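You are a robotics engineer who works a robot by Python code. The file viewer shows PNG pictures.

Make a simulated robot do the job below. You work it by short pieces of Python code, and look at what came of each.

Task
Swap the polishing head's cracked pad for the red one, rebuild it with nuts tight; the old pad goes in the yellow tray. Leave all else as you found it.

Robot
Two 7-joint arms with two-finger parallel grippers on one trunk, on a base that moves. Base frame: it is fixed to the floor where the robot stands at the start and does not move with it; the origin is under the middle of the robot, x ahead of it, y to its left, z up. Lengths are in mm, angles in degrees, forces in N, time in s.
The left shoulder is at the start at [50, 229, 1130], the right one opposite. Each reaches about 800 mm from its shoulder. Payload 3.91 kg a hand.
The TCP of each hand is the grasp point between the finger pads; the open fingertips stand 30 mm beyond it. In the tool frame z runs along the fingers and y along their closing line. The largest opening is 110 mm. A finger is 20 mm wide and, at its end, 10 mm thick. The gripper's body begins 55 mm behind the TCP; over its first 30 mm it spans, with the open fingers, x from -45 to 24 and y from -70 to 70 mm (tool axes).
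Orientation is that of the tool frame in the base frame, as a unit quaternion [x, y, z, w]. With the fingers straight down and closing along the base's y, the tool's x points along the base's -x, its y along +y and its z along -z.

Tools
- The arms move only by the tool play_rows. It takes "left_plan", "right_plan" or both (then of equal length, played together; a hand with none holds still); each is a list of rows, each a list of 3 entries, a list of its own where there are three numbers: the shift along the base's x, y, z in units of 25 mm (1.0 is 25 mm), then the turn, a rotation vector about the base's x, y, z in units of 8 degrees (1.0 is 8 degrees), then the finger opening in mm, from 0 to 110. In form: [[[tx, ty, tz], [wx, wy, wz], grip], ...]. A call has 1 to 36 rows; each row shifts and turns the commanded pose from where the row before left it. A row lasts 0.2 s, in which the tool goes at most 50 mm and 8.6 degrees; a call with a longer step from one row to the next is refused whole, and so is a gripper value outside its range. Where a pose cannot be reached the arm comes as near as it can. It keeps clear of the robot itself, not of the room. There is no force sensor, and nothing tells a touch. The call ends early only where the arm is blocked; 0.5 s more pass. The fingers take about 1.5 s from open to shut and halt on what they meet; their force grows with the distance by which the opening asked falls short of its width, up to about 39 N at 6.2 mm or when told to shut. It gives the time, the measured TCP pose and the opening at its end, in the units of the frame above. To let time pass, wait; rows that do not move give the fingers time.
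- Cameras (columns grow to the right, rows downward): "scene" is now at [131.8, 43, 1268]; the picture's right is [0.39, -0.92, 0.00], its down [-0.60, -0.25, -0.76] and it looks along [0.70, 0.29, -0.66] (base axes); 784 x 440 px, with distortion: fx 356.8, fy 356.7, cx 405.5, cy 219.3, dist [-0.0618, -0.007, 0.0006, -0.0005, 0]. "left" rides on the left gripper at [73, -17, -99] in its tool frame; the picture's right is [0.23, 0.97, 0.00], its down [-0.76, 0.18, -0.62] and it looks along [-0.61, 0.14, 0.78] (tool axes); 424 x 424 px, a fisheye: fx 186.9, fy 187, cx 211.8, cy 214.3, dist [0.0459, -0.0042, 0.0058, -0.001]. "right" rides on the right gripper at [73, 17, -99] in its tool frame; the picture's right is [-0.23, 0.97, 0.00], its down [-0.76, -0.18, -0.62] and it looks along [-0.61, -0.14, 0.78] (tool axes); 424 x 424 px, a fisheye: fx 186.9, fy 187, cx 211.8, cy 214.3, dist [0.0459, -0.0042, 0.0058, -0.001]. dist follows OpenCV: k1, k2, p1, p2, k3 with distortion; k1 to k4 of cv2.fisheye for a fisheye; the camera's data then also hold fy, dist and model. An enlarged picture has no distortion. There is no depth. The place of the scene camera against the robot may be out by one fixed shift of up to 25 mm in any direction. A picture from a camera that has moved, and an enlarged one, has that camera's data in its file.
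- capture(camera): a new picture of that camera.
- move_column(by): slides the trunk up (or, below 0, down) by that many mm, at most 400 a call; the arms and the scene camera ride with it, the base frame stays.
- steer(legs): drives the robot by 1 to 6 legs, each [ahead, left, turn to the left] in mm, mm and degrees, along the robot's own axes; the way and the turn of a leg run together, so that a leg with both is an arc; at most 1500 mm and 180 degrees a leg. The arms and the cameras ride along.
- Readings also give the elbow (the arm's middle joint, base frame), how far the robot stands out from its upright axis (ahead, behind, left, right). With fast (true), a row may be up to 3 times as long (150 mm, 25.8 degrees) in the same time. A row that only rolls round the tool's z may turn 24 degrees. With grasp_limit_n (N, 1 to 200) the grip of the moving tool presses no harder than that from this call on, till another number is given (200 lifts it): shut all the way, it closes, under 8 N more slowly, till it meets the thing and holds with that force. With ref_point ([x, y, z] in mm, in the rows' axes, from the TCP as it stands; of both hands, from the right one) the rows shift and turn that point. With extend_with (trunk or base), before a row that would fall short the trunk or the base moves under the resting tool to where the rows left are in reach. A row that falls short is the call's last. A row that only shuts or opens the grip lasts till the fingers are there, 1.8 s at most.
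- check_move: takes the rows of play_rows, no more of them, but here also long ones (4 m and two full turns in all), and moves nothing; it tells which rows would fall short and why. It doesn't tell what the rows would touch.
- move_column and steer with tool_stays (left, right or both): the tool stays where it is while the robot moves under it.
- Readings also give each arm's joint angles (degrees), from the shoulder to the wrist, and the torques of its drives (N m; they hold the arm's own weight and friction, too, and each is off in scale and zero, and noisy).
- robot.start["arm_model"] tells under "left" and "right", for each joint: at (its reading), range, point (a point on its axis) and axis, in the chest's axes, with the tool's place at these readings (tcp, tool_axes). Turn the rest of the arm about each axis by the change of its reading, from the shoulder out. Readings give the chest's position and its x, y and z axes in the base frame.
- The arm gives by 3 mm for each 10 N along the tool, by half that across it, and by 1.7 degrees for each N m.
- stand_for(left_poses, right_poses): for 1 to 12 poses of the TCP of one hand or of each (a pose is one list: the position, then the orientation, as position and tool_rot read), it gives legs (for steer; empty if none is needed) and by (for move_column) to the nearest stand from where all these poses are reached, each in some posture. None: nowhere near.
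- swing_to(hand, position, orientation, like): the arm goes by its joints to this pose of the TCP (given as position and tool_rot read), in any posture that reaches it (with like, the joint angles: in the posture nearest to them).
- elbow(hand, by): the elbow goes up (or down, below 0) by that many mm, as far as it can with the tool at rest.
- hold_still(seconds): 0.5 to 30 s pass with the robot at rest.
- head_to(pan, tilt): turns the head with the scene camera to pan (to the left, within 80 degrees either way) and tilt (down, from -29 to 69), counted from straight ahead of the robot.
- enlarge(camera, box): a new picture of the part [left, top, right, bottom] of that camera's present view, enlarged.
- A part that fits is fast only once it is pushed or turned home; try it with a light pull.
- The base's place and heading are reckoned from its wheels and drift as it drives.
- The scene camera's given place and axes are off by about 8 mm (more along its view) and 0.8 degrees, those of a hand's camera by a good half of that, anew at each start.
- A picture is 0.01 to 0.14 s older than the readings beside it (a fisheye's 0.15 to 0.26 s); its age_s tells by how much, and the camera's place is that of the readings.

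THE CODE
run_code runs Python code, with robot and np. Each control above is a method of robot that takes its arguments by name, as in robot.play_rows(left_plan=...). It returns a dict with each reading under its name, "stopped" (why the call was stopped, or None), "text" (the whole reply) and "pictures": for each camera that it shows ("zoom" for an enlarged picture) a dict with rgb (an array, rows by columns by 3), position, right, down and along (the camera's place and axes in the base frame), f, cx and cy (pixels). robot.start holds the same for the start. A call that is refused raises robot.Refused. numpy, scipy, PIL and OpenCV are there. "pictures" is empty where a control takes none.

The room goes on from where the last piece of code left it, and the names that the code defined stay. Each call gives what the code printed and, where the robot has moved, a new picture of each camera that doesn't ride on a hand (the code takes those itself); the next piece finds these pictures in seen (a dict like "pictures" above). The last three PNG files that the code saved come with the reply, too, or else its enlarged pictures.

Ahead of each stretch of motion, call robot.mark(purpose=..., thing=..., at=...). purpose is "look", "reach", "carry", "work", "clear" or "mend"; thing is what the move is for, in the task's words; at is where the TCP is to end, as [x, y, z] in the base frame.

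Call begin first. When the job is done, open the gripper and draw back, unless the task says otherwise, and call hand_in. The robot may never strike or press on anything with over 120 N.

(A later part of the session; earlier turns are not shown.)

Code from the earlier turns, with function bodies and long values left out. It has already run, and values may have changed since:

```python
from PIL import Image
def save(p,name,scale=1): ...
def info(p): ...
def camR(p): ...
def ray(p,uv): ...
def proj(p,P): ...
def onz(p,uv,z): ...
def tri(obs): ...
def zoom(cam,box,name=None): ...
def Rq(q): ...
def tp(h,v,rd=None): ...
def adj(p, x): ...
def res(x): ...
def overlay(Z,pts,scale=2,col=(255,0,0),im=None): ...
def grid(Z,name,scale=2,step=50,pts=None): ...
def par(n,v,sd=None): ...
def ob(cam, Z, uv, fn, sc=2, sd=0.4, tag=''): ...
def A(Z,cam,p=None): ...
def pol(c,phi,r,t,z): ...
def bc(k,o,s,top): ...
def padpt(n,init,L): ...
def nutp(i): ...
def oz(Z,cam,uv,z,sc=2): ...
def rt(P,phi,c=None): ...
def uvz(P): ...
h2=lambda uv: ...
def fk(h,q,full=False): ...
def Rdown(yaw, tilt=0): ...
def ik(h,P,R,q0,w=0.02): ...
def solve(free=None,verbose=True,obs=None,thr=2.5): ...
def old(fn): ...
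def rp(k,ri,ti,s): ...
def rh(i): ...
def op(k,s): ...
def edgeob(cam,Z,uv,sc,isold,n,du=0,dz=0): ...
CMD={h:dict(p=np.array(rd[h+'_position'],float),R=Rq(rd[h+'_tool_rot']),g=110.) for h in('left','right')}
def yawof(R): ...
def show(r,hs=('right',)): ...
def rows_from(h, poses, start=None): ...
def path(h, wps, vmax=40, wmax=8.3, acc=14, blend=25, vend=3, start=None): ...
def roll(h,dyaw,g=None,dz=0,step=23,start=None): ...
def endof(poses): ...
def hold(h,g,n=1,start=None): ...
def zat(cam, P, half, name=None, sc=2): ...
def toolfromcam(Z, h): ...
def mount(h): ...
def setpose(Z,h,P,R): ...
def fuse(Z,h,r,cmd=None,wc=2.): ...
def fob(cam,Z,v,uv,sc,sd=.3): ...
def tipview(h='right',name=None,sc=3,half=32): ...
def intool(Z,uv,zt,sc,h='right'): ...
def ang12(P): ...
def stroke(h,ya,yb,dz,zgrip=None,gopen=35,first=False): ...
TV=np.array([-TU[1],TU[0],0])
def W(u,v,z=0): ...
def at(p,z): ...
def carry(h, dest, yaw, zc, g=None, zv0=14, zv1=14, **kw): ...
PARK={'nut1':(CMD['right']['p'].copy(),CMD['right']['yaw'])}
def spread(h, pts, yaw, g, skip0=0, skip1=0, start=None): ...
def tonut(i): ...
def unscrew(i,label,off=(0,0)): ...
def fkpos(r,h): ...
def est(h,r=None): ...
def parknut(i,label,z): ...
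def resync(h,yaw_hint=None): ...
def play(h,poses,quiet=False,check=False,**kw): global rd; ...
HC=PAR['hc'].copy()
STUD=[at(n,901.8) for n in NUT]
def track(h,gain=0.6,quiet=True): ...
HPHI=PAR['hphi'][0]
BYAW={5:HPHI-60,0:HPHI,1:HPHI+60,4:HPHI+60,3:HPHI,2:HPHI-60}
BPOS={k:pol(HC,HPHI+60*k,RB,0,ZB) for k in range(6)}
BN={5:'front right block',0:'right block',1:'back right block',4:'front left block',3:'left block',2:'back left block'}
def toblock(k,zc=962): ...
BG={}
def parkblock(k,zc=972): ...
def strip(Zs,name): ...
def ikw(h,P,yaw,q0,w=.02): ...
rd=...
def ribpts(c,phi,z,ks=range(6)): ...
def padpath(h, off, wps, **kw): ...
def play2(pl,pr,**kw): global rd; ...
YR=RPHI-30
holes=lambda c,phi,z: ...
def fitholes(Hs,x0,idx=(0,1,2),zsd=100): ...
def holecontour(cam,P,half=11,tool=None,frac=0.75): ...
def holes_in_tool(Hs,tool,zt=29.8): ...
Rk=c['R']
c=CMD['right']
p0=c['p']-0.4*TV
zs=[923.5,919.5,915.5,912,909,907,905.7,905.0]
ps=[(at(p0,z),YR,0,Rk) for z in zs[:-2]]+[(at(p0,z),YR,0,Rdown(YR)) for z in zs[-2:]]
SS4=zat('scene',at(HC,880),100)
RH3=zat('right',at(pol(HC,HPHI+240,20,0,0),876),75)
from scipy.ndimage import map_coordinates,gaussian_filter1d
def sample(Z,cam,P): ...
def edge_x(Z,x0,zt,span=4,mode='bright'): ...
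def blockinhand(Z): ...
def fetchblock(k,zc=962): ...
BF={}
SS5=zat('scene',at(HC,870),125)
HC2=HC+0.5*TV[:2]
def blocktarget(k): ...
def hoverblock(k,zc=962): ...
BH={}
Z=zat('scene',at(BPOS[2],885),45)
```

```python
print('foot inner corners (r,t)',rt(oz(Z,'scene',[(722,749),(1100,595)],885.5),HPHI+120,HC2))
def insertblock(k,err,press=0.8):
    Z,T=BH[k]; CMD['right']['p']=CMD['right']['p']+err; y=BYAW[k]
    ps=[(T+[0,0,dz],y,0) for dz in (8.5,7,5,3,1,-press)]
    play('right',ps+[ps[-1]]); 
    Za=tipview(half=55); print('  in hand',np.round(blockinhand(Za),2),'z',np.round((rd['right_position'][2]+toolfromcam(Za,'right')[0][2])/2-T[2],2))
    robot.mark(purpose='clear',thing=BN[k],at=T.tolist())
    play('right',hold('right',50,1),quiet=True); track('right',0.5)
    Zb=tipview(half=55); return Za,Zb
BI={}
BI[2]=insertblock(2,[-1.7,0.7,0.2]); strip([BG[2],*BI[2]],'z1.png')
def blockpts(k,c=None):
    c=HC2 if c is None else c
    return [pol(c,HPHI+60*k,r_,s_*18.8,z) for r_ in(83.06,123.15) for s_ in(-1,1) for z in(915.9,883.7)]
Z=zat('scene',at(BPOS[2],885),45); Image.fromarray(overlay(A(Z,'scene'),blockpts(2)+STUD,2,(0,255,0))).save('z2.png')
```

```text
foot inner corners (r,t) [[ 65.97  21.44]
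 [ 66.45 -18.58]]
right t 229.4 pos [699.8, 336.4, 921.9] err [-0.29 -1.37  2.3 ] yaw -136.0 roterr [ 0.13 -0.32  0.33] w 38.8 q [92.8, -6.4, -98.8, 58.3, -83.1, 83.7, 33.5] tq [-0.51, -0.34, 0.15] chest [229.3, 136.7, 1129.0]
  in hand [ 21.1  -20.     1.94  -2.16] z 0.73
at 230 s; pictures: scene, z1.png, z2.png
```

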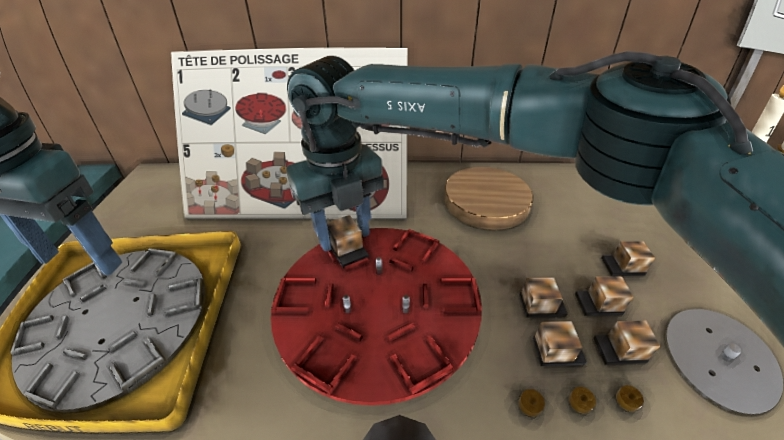

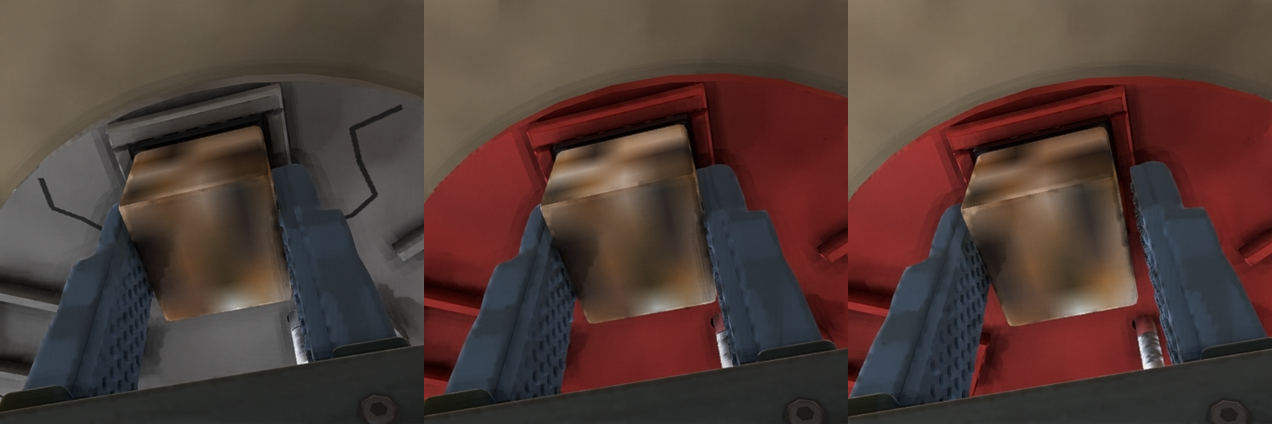

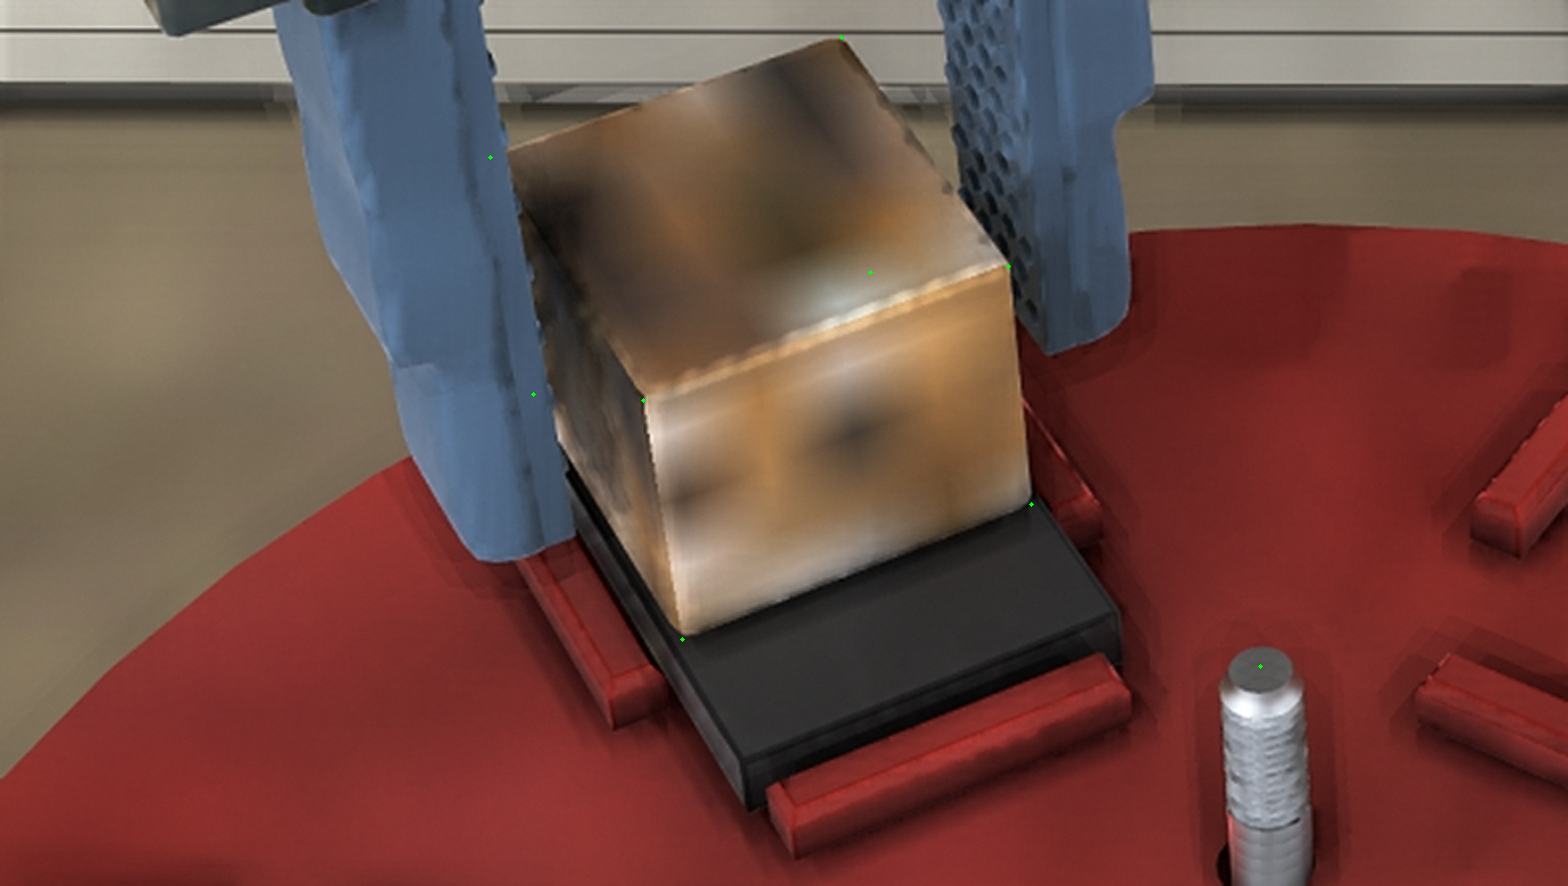

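```python
BF[3]=fetchblock(3)
BH[3]=hoverblock(3)
Z=zat('scene',at(BPOS[3],885),45); Image.fromarray(overlay(A(Z,'scene'),ribpts(HC2,HPHI,875.2)+STUD,2,(0,255,0))).save('z2.png')
```

```text
right t 233.6 pos [705.0, 44.4, 866.4] err [ 0.31 -1.47  0.6 ] yaw -76.0 roterr [ 0.25 -0.05  0.08] w 38.8 q [89.7, 47.3, -103.1, 106.4, -94.0, 76.9, -30.7] tq [-0.22, -0.11, 0.22] chest [229.6, 136.7, 1129.3]
  approach err [ 0.02 -1.52 -0.12] in hand [ 22.9  -17.9    3.51  -1.57]
right t 236.7 pos [600.8, 362.9, 930.2] err [-0.65 -1.72 -0.75] yaw -76.0 roterr [ 0.09 -0.07  0.08] w 38.6 q [93.5, -9.2, -96.1, 73.2, -84.8, 84.5, -8.3] tq [-0.18, -0.18, 0.23] chest [229.0, 135.8, 1129.8]
  est err: reading [-0.65 -1.72 -0.75] cam [-1.21 -0.13 -0.72] fk [-1.78 -1.   -1.04]
target [601.45 364.62 920.95] fused - hover [-0.62 -0.62 -0.49]
at 237 s; pictures: scene, z1.png, z2.png
```

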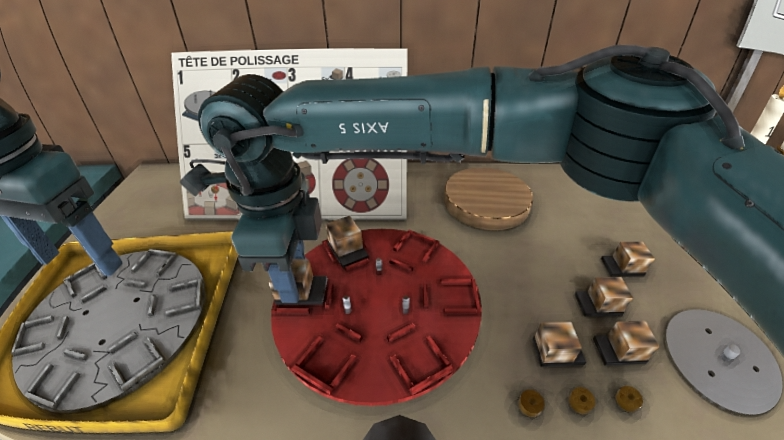

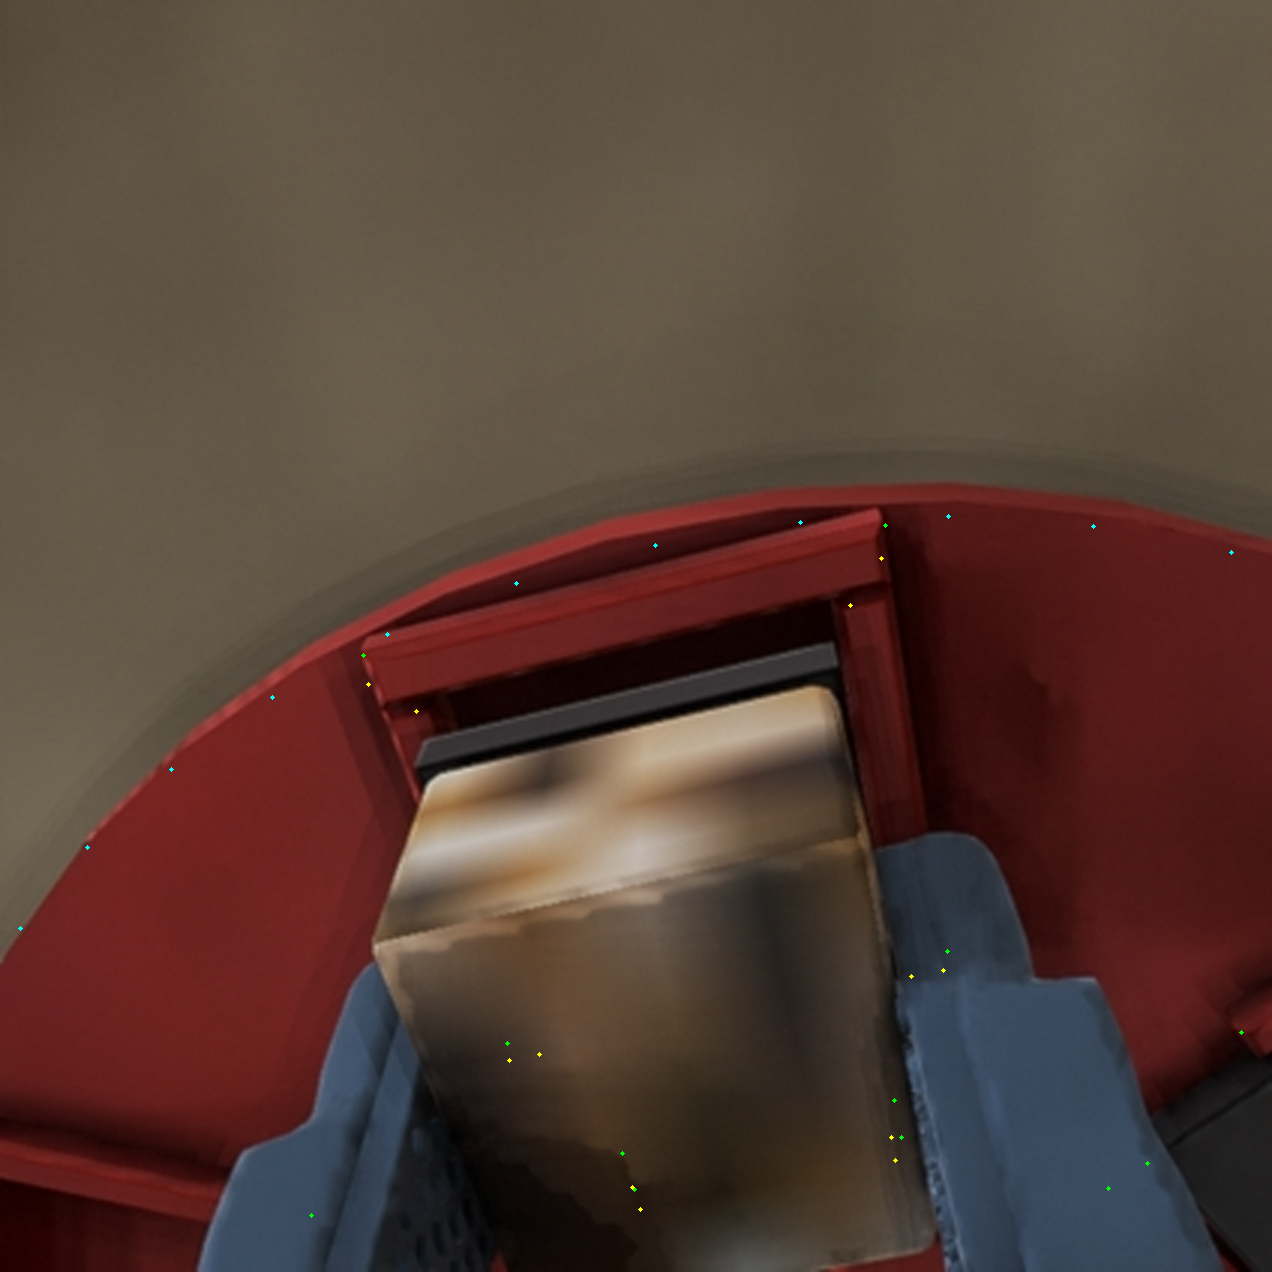

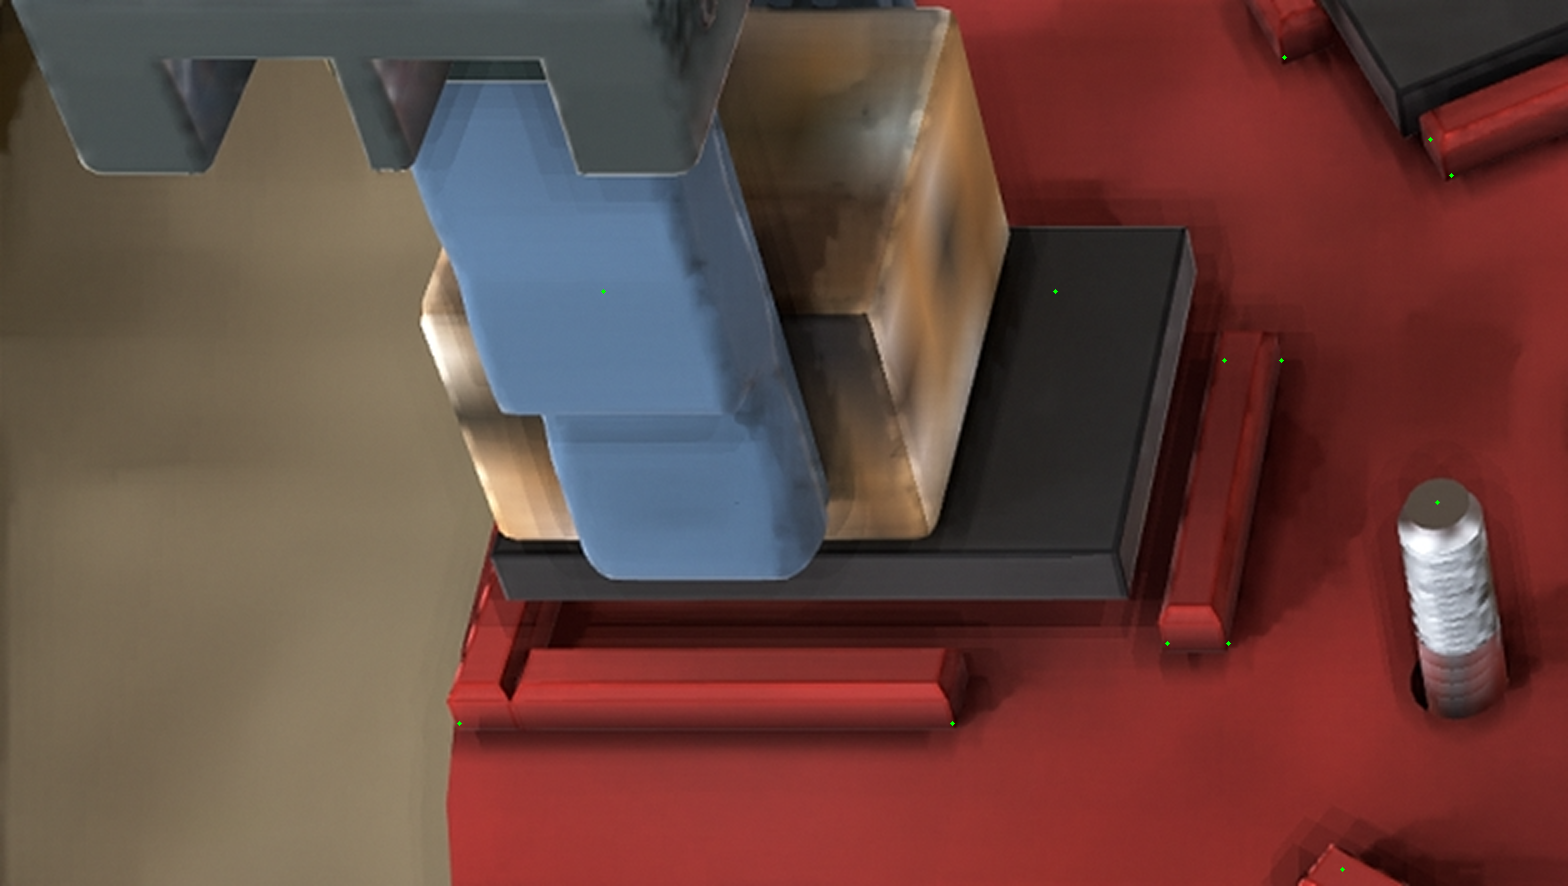

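```python
print('foot corners (r,t)',rt(oz(Z,'scene',[(508,600),(1128,598)],884.7),HPHI+180,HC2),'ribs',rt(oz(Z,'scene',[(454,730),(1163,650),(1224,650)],875.2),HPHI+180,HC2))
BI[3]=insertblock(3,[-0.5,-1.5,-0.6]); strip([BG[3],*BI[3]],'z3.png')
Z=zat('scene',at(BPOS[3],885),45); Image.fromarray(overlay(A(Z,'scene'),blockpts(3)+STUD,2,(0,255,0))).save('z2.png')
```

```text
foot corners (r,t) [[126.05  19.32]
 [ 67.16  19.11]] ribs [[131.17  27.29]
 [ 65.29  18.22]
 [ 59.39  18.22]]
right t 238.2 pos [601.5, 364.3, 924.2] err [ 0.05 -0.32  4.05] yaw -76.0 roterr [ 0.09 -0.07  0.08] w 38.6 q [92.9, -9.5, -96.6, 72.5, -85.2, 84.0, -8.7] tq [-0.26, -0.61, 0.3] chest [230.4, 135.4, 1131.1]
  in hand [ 22.9  -18.     3.59  -1.76] z 2.18
at 239 s; pictures: scene, z3.png, z2.png
```

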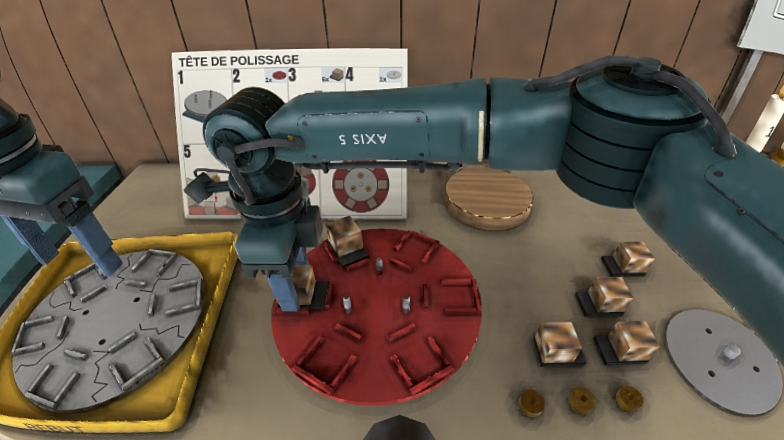

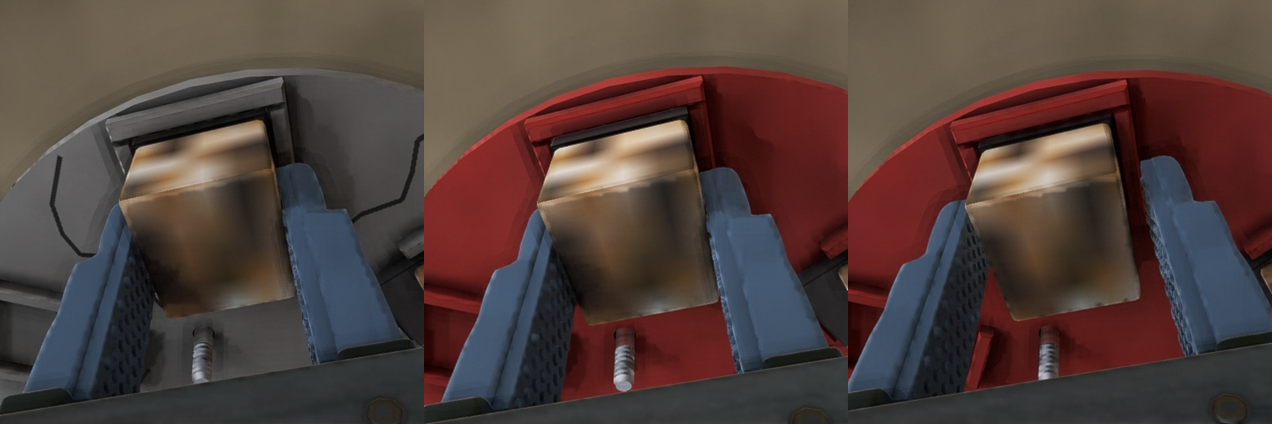

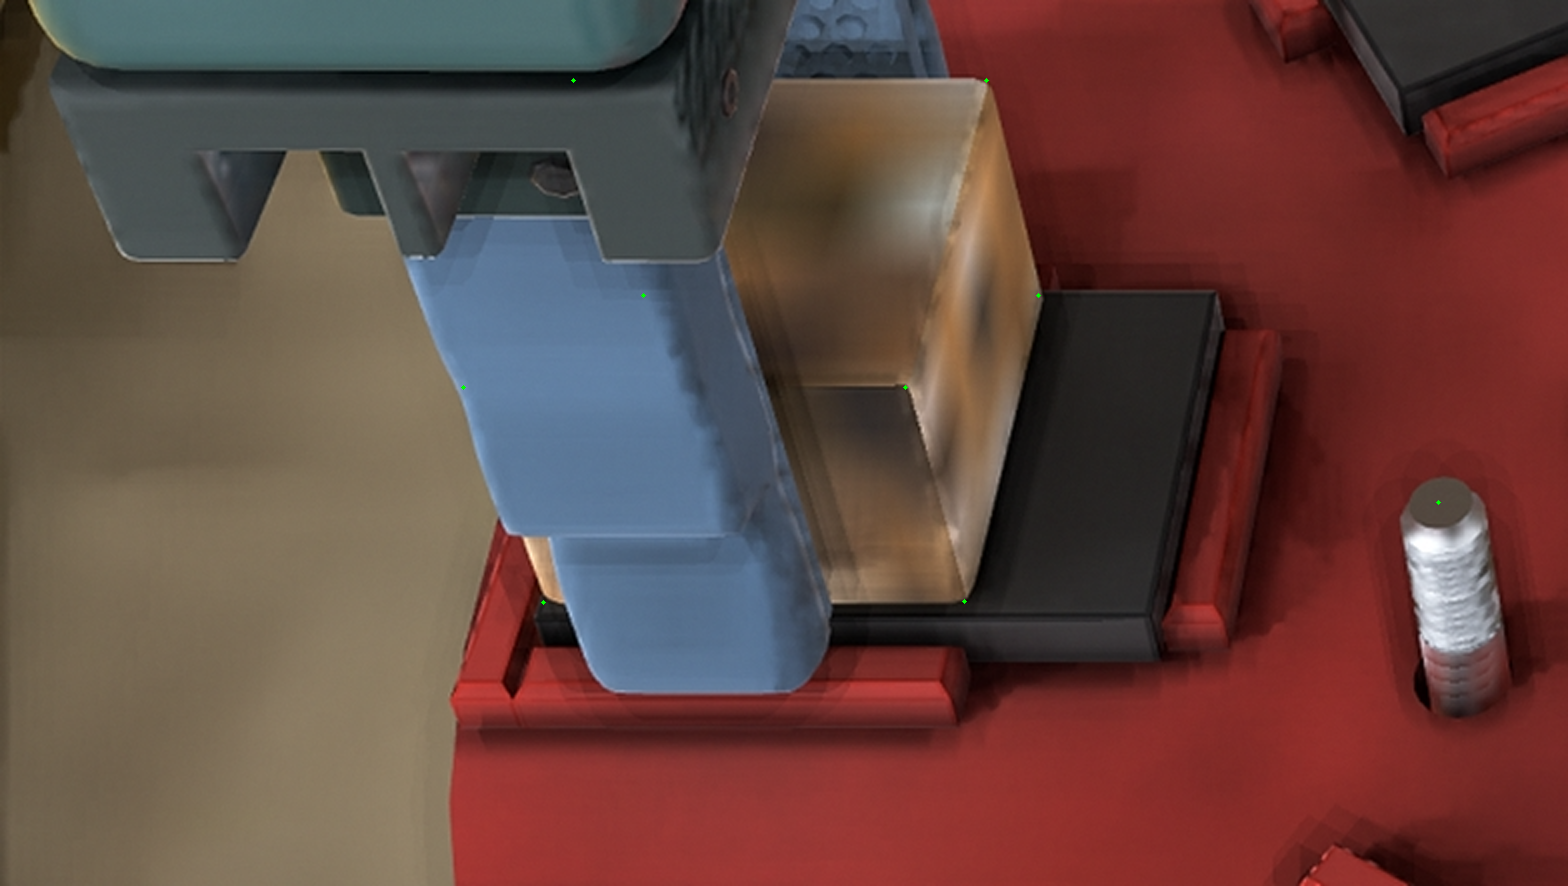

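```python
def hoverblock(k,zc=962):
    c=CMD['right']; T=blocktarget(k); H=T+[0,0,10]
    d=(T-c['p'])[:2]; v=c['p']@TV; f=np.clip((-75-v)/(d@TV[:2]),0.15,.8)
    pts=[at(c['p'],920),at(c['p'][:2]+d*f,zc),at(T,zc),H]
    robot.mark(purpose='carry',thing=BN[k],at=T.tolist())
    ps=path('right',spread('right',pts,BYAW[k],0,1,1),blend=18,vend=2)
    play('right',ps+hold('right',0,2,endof(ps))); est('right')
    Z=zat('right',T+[0,0,-40]+CMD['right']['R']@[18,0,0],55); fuse(Z,'right',rd,None)
    sc=lambda P:[np.r_[HC2+(p[:2]-HC2)*1.0065,p[2]] for p in P]
    im=overlay(A(Z,'right'),sc(ribpts(HC2,HPHI,875.2))+STUD,3,(0,255,0))
    Image.fromarray(im).save('z1.png'); print('target',T,'readings - hover',Z['tool'][0]-H); return Z,T
BF[4]=fetchblock(4)
BH[4]=hoverblock(4)
Z=zat('scene',at(BPOS[4],885),45); Image.fromarray(overlay(A(Z,'scene'),ribpts(HC2,HPHI,875.2)+STUD,2,(0,255,0))).save('z2.png')
```

```text
right t 243.0 pos [633.0, 29.5, 865.9] err [0.56 0.2  0.48] yaw -76.0 roterr [ 0.09 -0.07  0.08] w 38.6 q [88.9, 54.1, -103.9, 123.2, -98.8, 77.8, -20.3] tq [-0.14, -0.1, 0.25] chest [229.7, 136.3, 1130.1]
  approach err [0.7  0.49 0.42] in hand [ 21.9  -18.7    2.36  -1.18]
right t 246.1 pos [527.6, 294.3, 932.6] err [ 0.16 -0.2   1.37] yaw -16.0 roterr [ 0.11 -0.02  0.28] w 38.6 q [94.3, 0.9, -95.0, 101.5, -86.9, 84.3, -50.2] tq [-0.11, -0.13, 0.24] chest [229.7, 136.2, 1130.0]
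  est err: reading [ 0.16 -0.2   1.37] cam [-0.95  0.78  0.21] fk [-0.3   0.06  1.71]
target [527.44 294.5  921.23] readings - hover [-0.4   0.29  0.79]
at 246 s; pictures: scene, z1.png, z2.png
```

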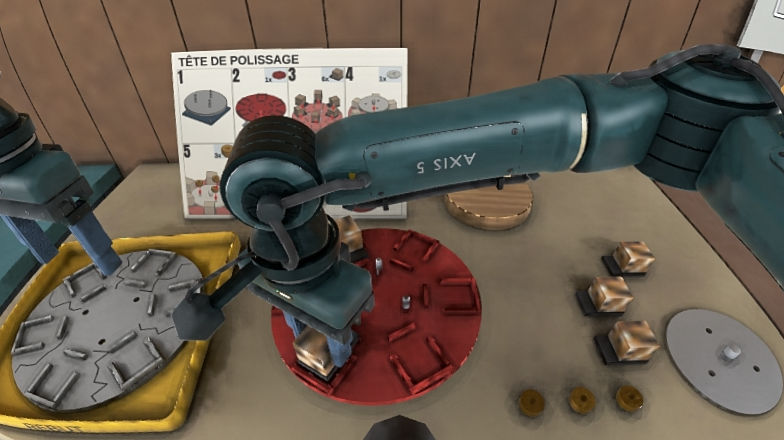

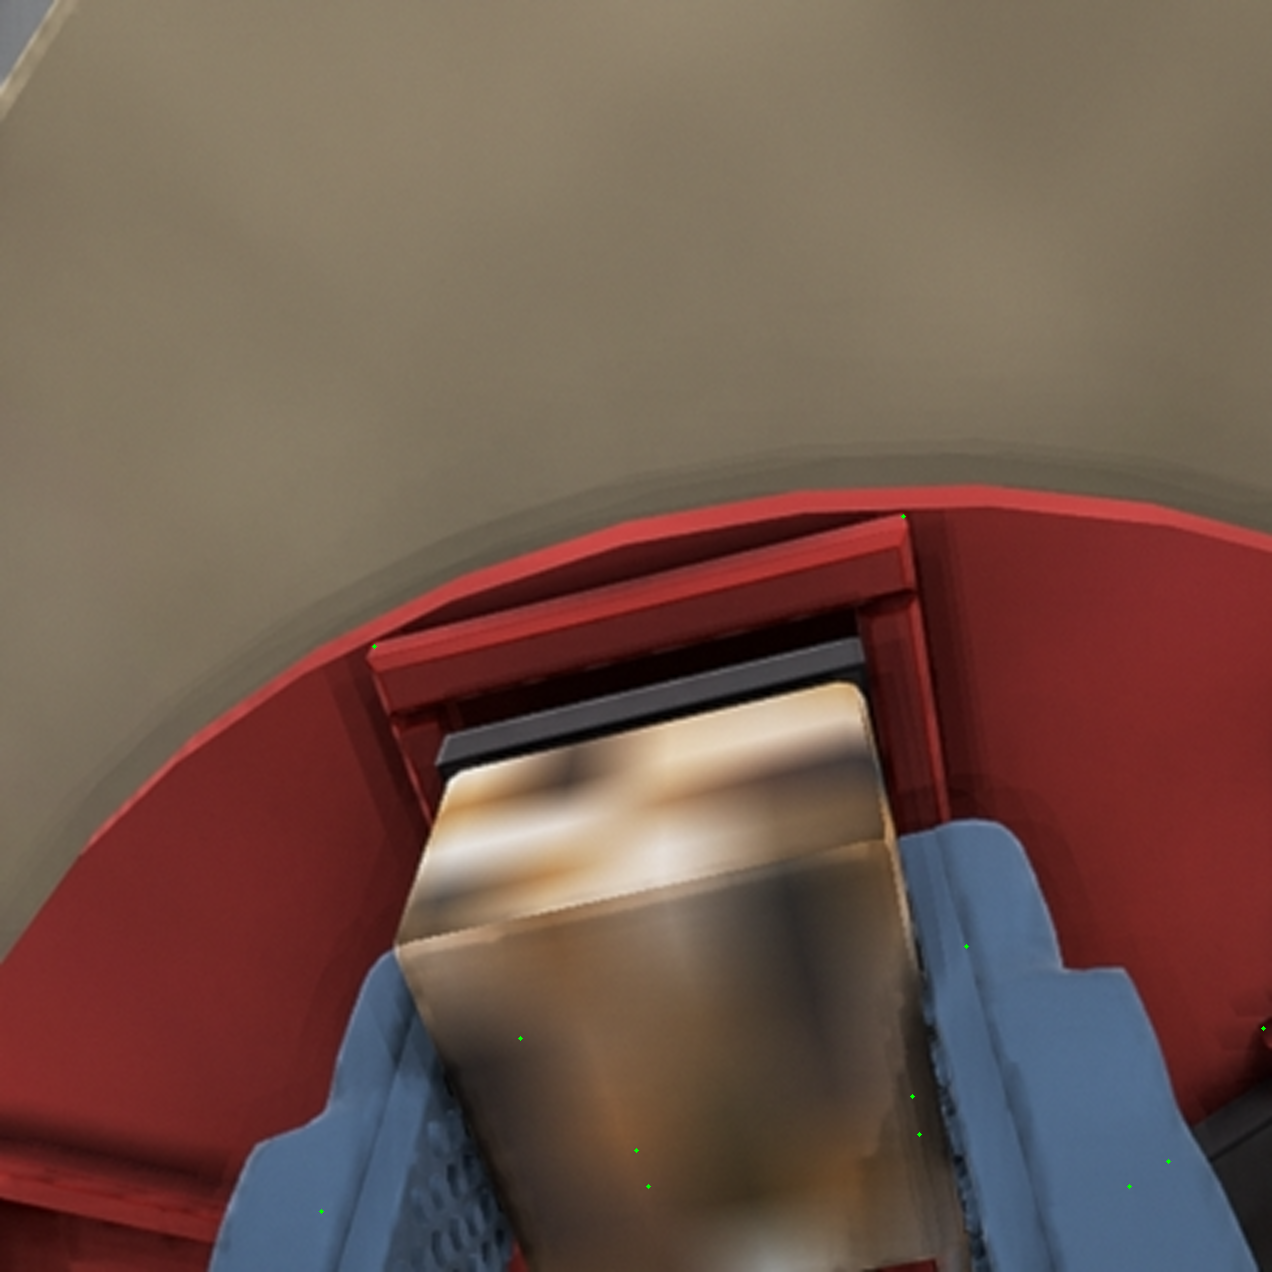

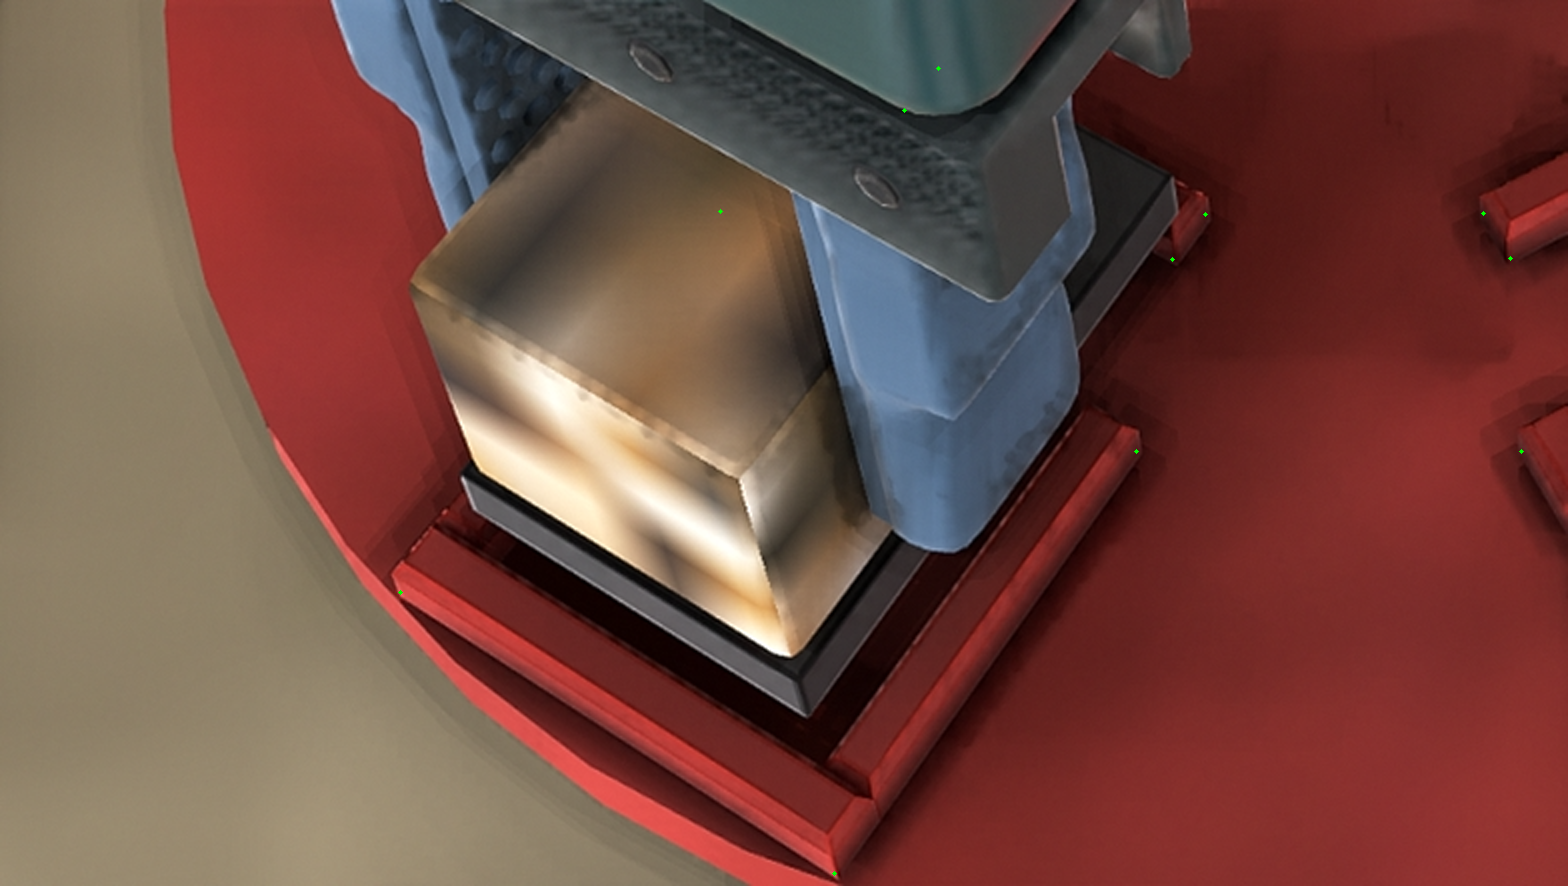

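```python
BI[4]=insertblock(4,[-0.2,0.3,0.9]); strip([BG[4],*BI[4]],'z3.png')
BF[1]=fetchblock(1)
BH[1]=hoverblock(1,zc=950)
Z=zat('scene',at(HC,885),125); Image.fromarray(overlay(A(Z,'scene'),blockpts(2)+blockpts(3)+blockpts(4)+STUD,2,(0,255,0))).save('z2.png')
```

```text
right t 247.6 pos [528.1, 291.8, 921.3] err [ 0.66 -2.7   0.87] yaw -16.0 roterr [ 0.11 -0.02  0.15] w 38.6 q [93.2, 0.9, -96.1, 101.5, -88.1, 83.4, -50.2] tq [-0.2, -0.24, 0.17] chest [229.6, 136.2, 1130.1]
  in hand [ 21.9  -18.8    2.44  -1.37] z -0.28
right t 252.5 pos [654.3, -69.1, 866.6] err [-0.51 -0.46  0.86] yaw -76.0 roterr [ 0.05  0.25 -0.01] w 38.6 q [87.9, 71.4, -102.7, 121.9, -98.2, 77.9, -38.9] tq [-0.15, -0.14, 0.22] chest [229.7, 136.2, 1130.5]
  approach err [-1.21 -0.19 -0.05] in hand [ 19.5  -21.3    0.11  -1.57]
right t 255.6 pos [725.5, 238.6, 932.2] err [0.75 0.75 1.25] yaw -16.0 roterr [ 0.1  -0.13 -0.08] w 38.6 q [92.9, 12.7, -95.7, 77.2, -86.2, 85.8, -86.1] tq [-0.09, -0.09, 0.29] chest [229.5, 135.4, 1127.9]
  est err: reading [0.75 0.75 1.25] cam [-0.98  1.22 -0.77] fk [-0.72 -0.12 -0.7 ]
target [724.75 237.85 920.95] readings - hover [-0.11  0.99  0.24]
at 256 s; pictures: scene, z3.png, z1.png, z2.png
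```

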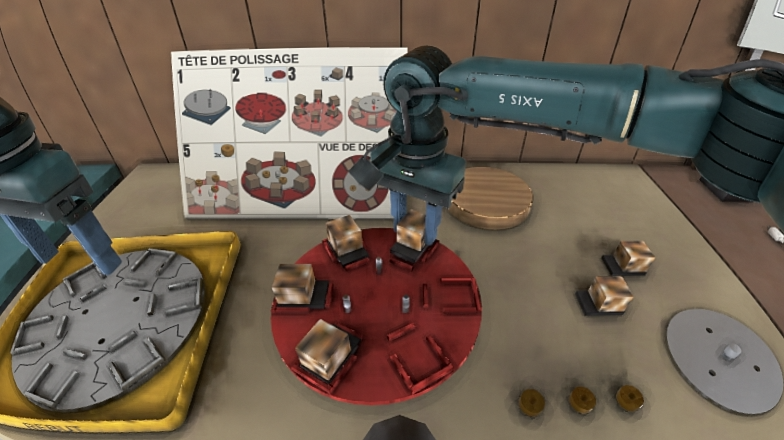

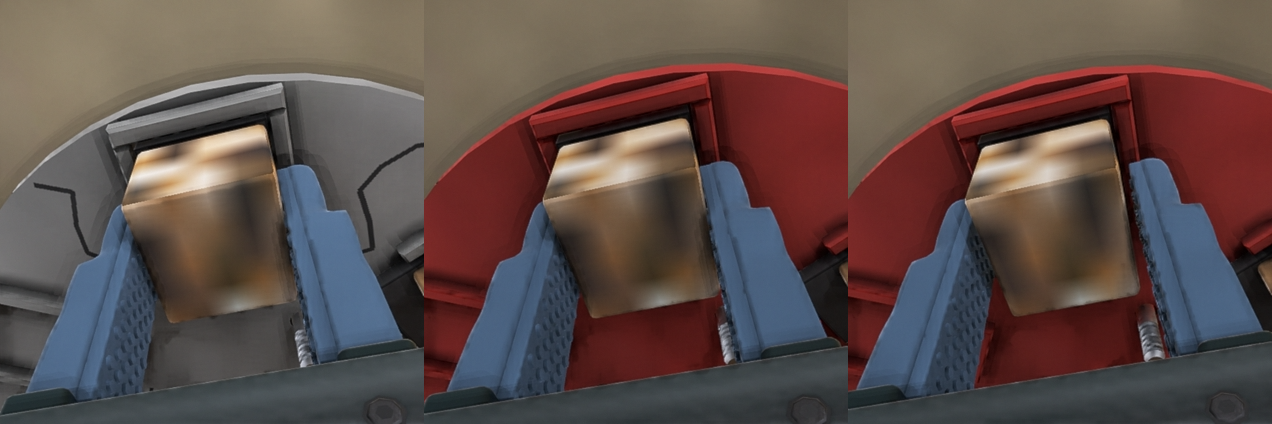

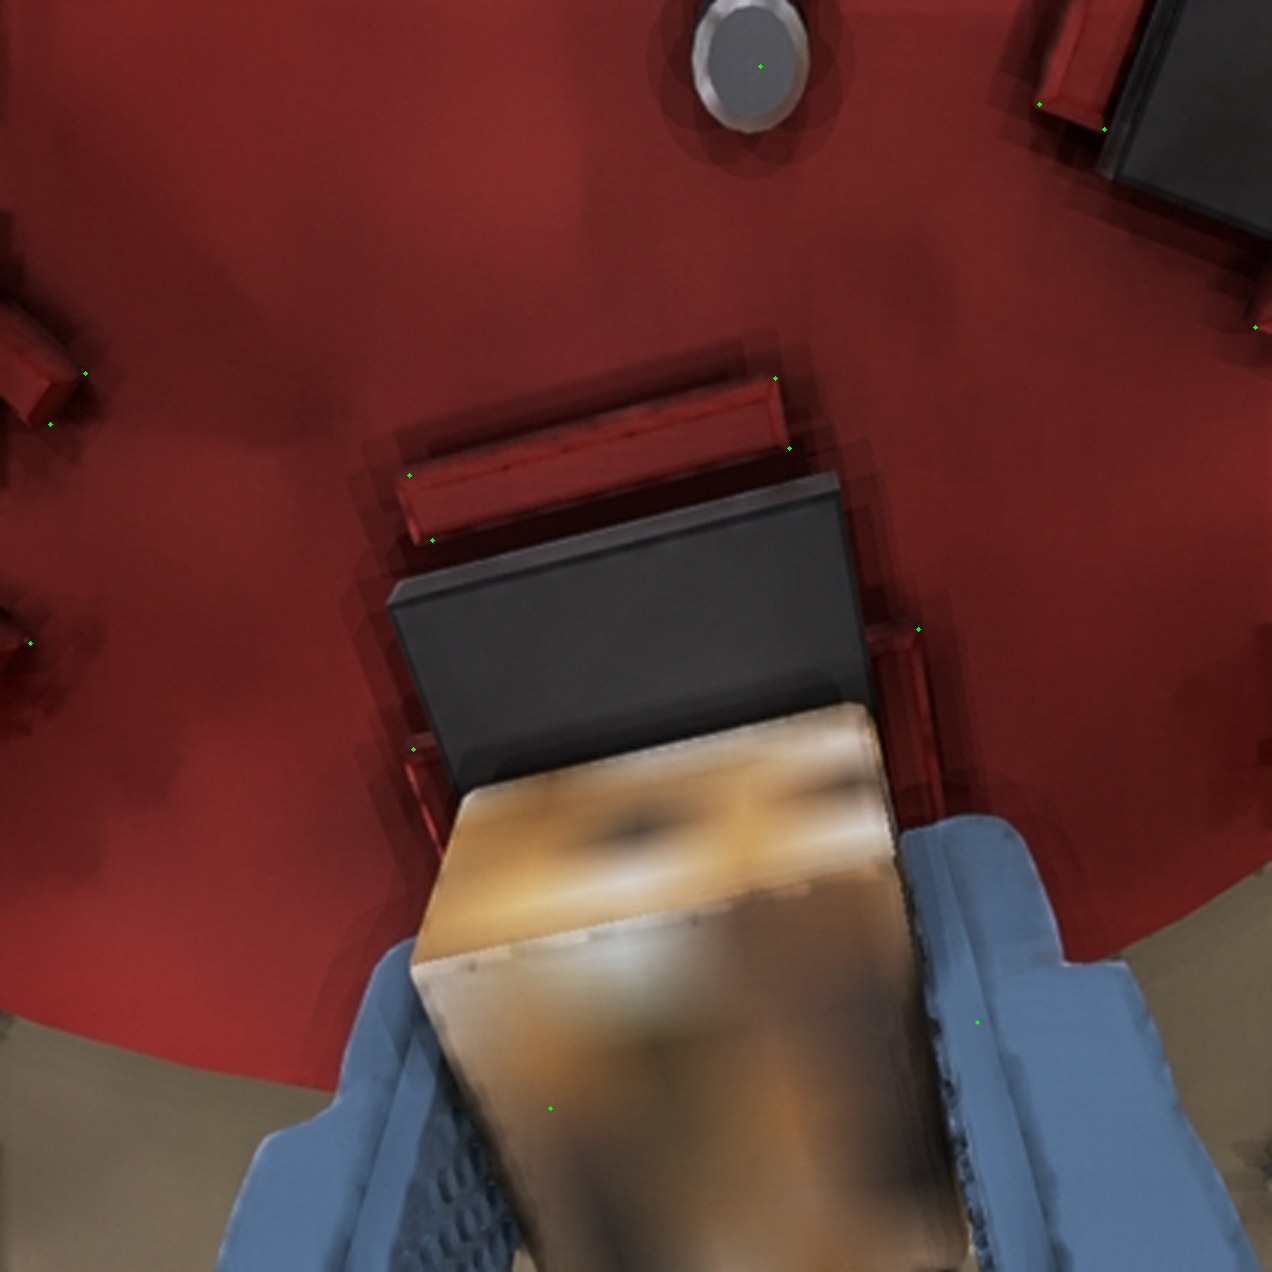

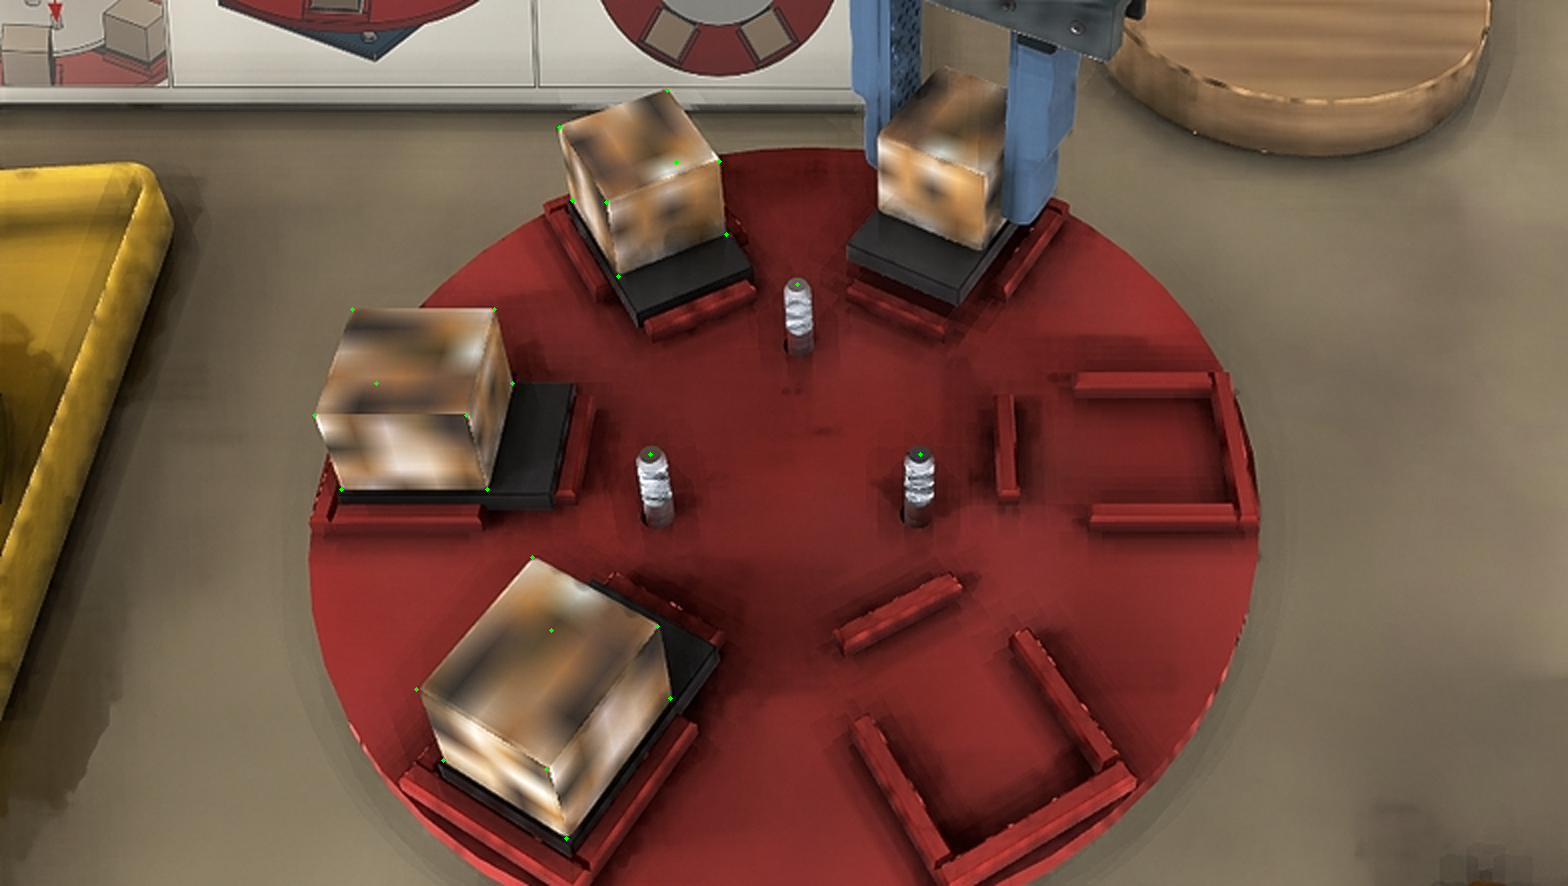

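```python
BI[1]=insertblock(1,[0.2,1.2,0.2]); strip([BG[1],*BI[1]],'z3.png')
BF[0]=fetchblock(0)
BH[0]=hoverblock(0,zc=950)
Z=zat('scene',at(HC,885),125); Image.fromarray(overlay(A(Z,'scene'),blockpts(1)+STUD,2,(0,255,0))).save('z2.png')
```

```text
right t 257.1 pos [724.5, 237.0, 921.1] err [-0.25 -0.85  0.95] yaw -16.0 roterr [ 0.1  -0.13 -0.08] w 38.6 q [92.0, 13.0, -96.2, 77.4, -86.9, 84.8, -86.1] tq [-0.15, -0.04, 0.2] chest [229.4, 135.5, 1127.9]
  in hand [ 19.6  -21.1    0.14  -1.37] z -0.17
right t 262.0 pos [730.0, -51.2, 865.9] err [ 0.01 -0.23  0.78] yaw -76.0 roterr [ 0.34 -0.12  0.4 ] w 38.8 q [90.3, 60.8, -104.1, 104.6, -93.3, 76.3, -46.5] tq [-0.14, -0.12, 0.23] chest [229.9, 135.4, 1130.4]
  approach err [ 0.93 -1.36 -0.16] in hand [ 19.7  -21.3    0.46  -1.96]
right t 264.7 pos [649.8, 165.2, 931.0] err [-1.04 -1.    0.32] yaw -76.0 roterr [0.32 0.04 0.4 ] w 38.8 q [95.4, 28.2, -97.5, 106.3, -86.8, 83.7, -13.1] tq [-0.12, -0.1, 0.2] chest [228.9, 135.2, 1127.0]
  est err: reading [-1.04 -1.    0.32] cam [-0.07  0.08 -0.79] fk [-2.   -0.98 -0.31]
target [650.84 166.2  920.68] readings - hover [-0.55 -0.46 -0.23]
at 265 s; pictures: scene, z3.png, z1.png, z2.png
```

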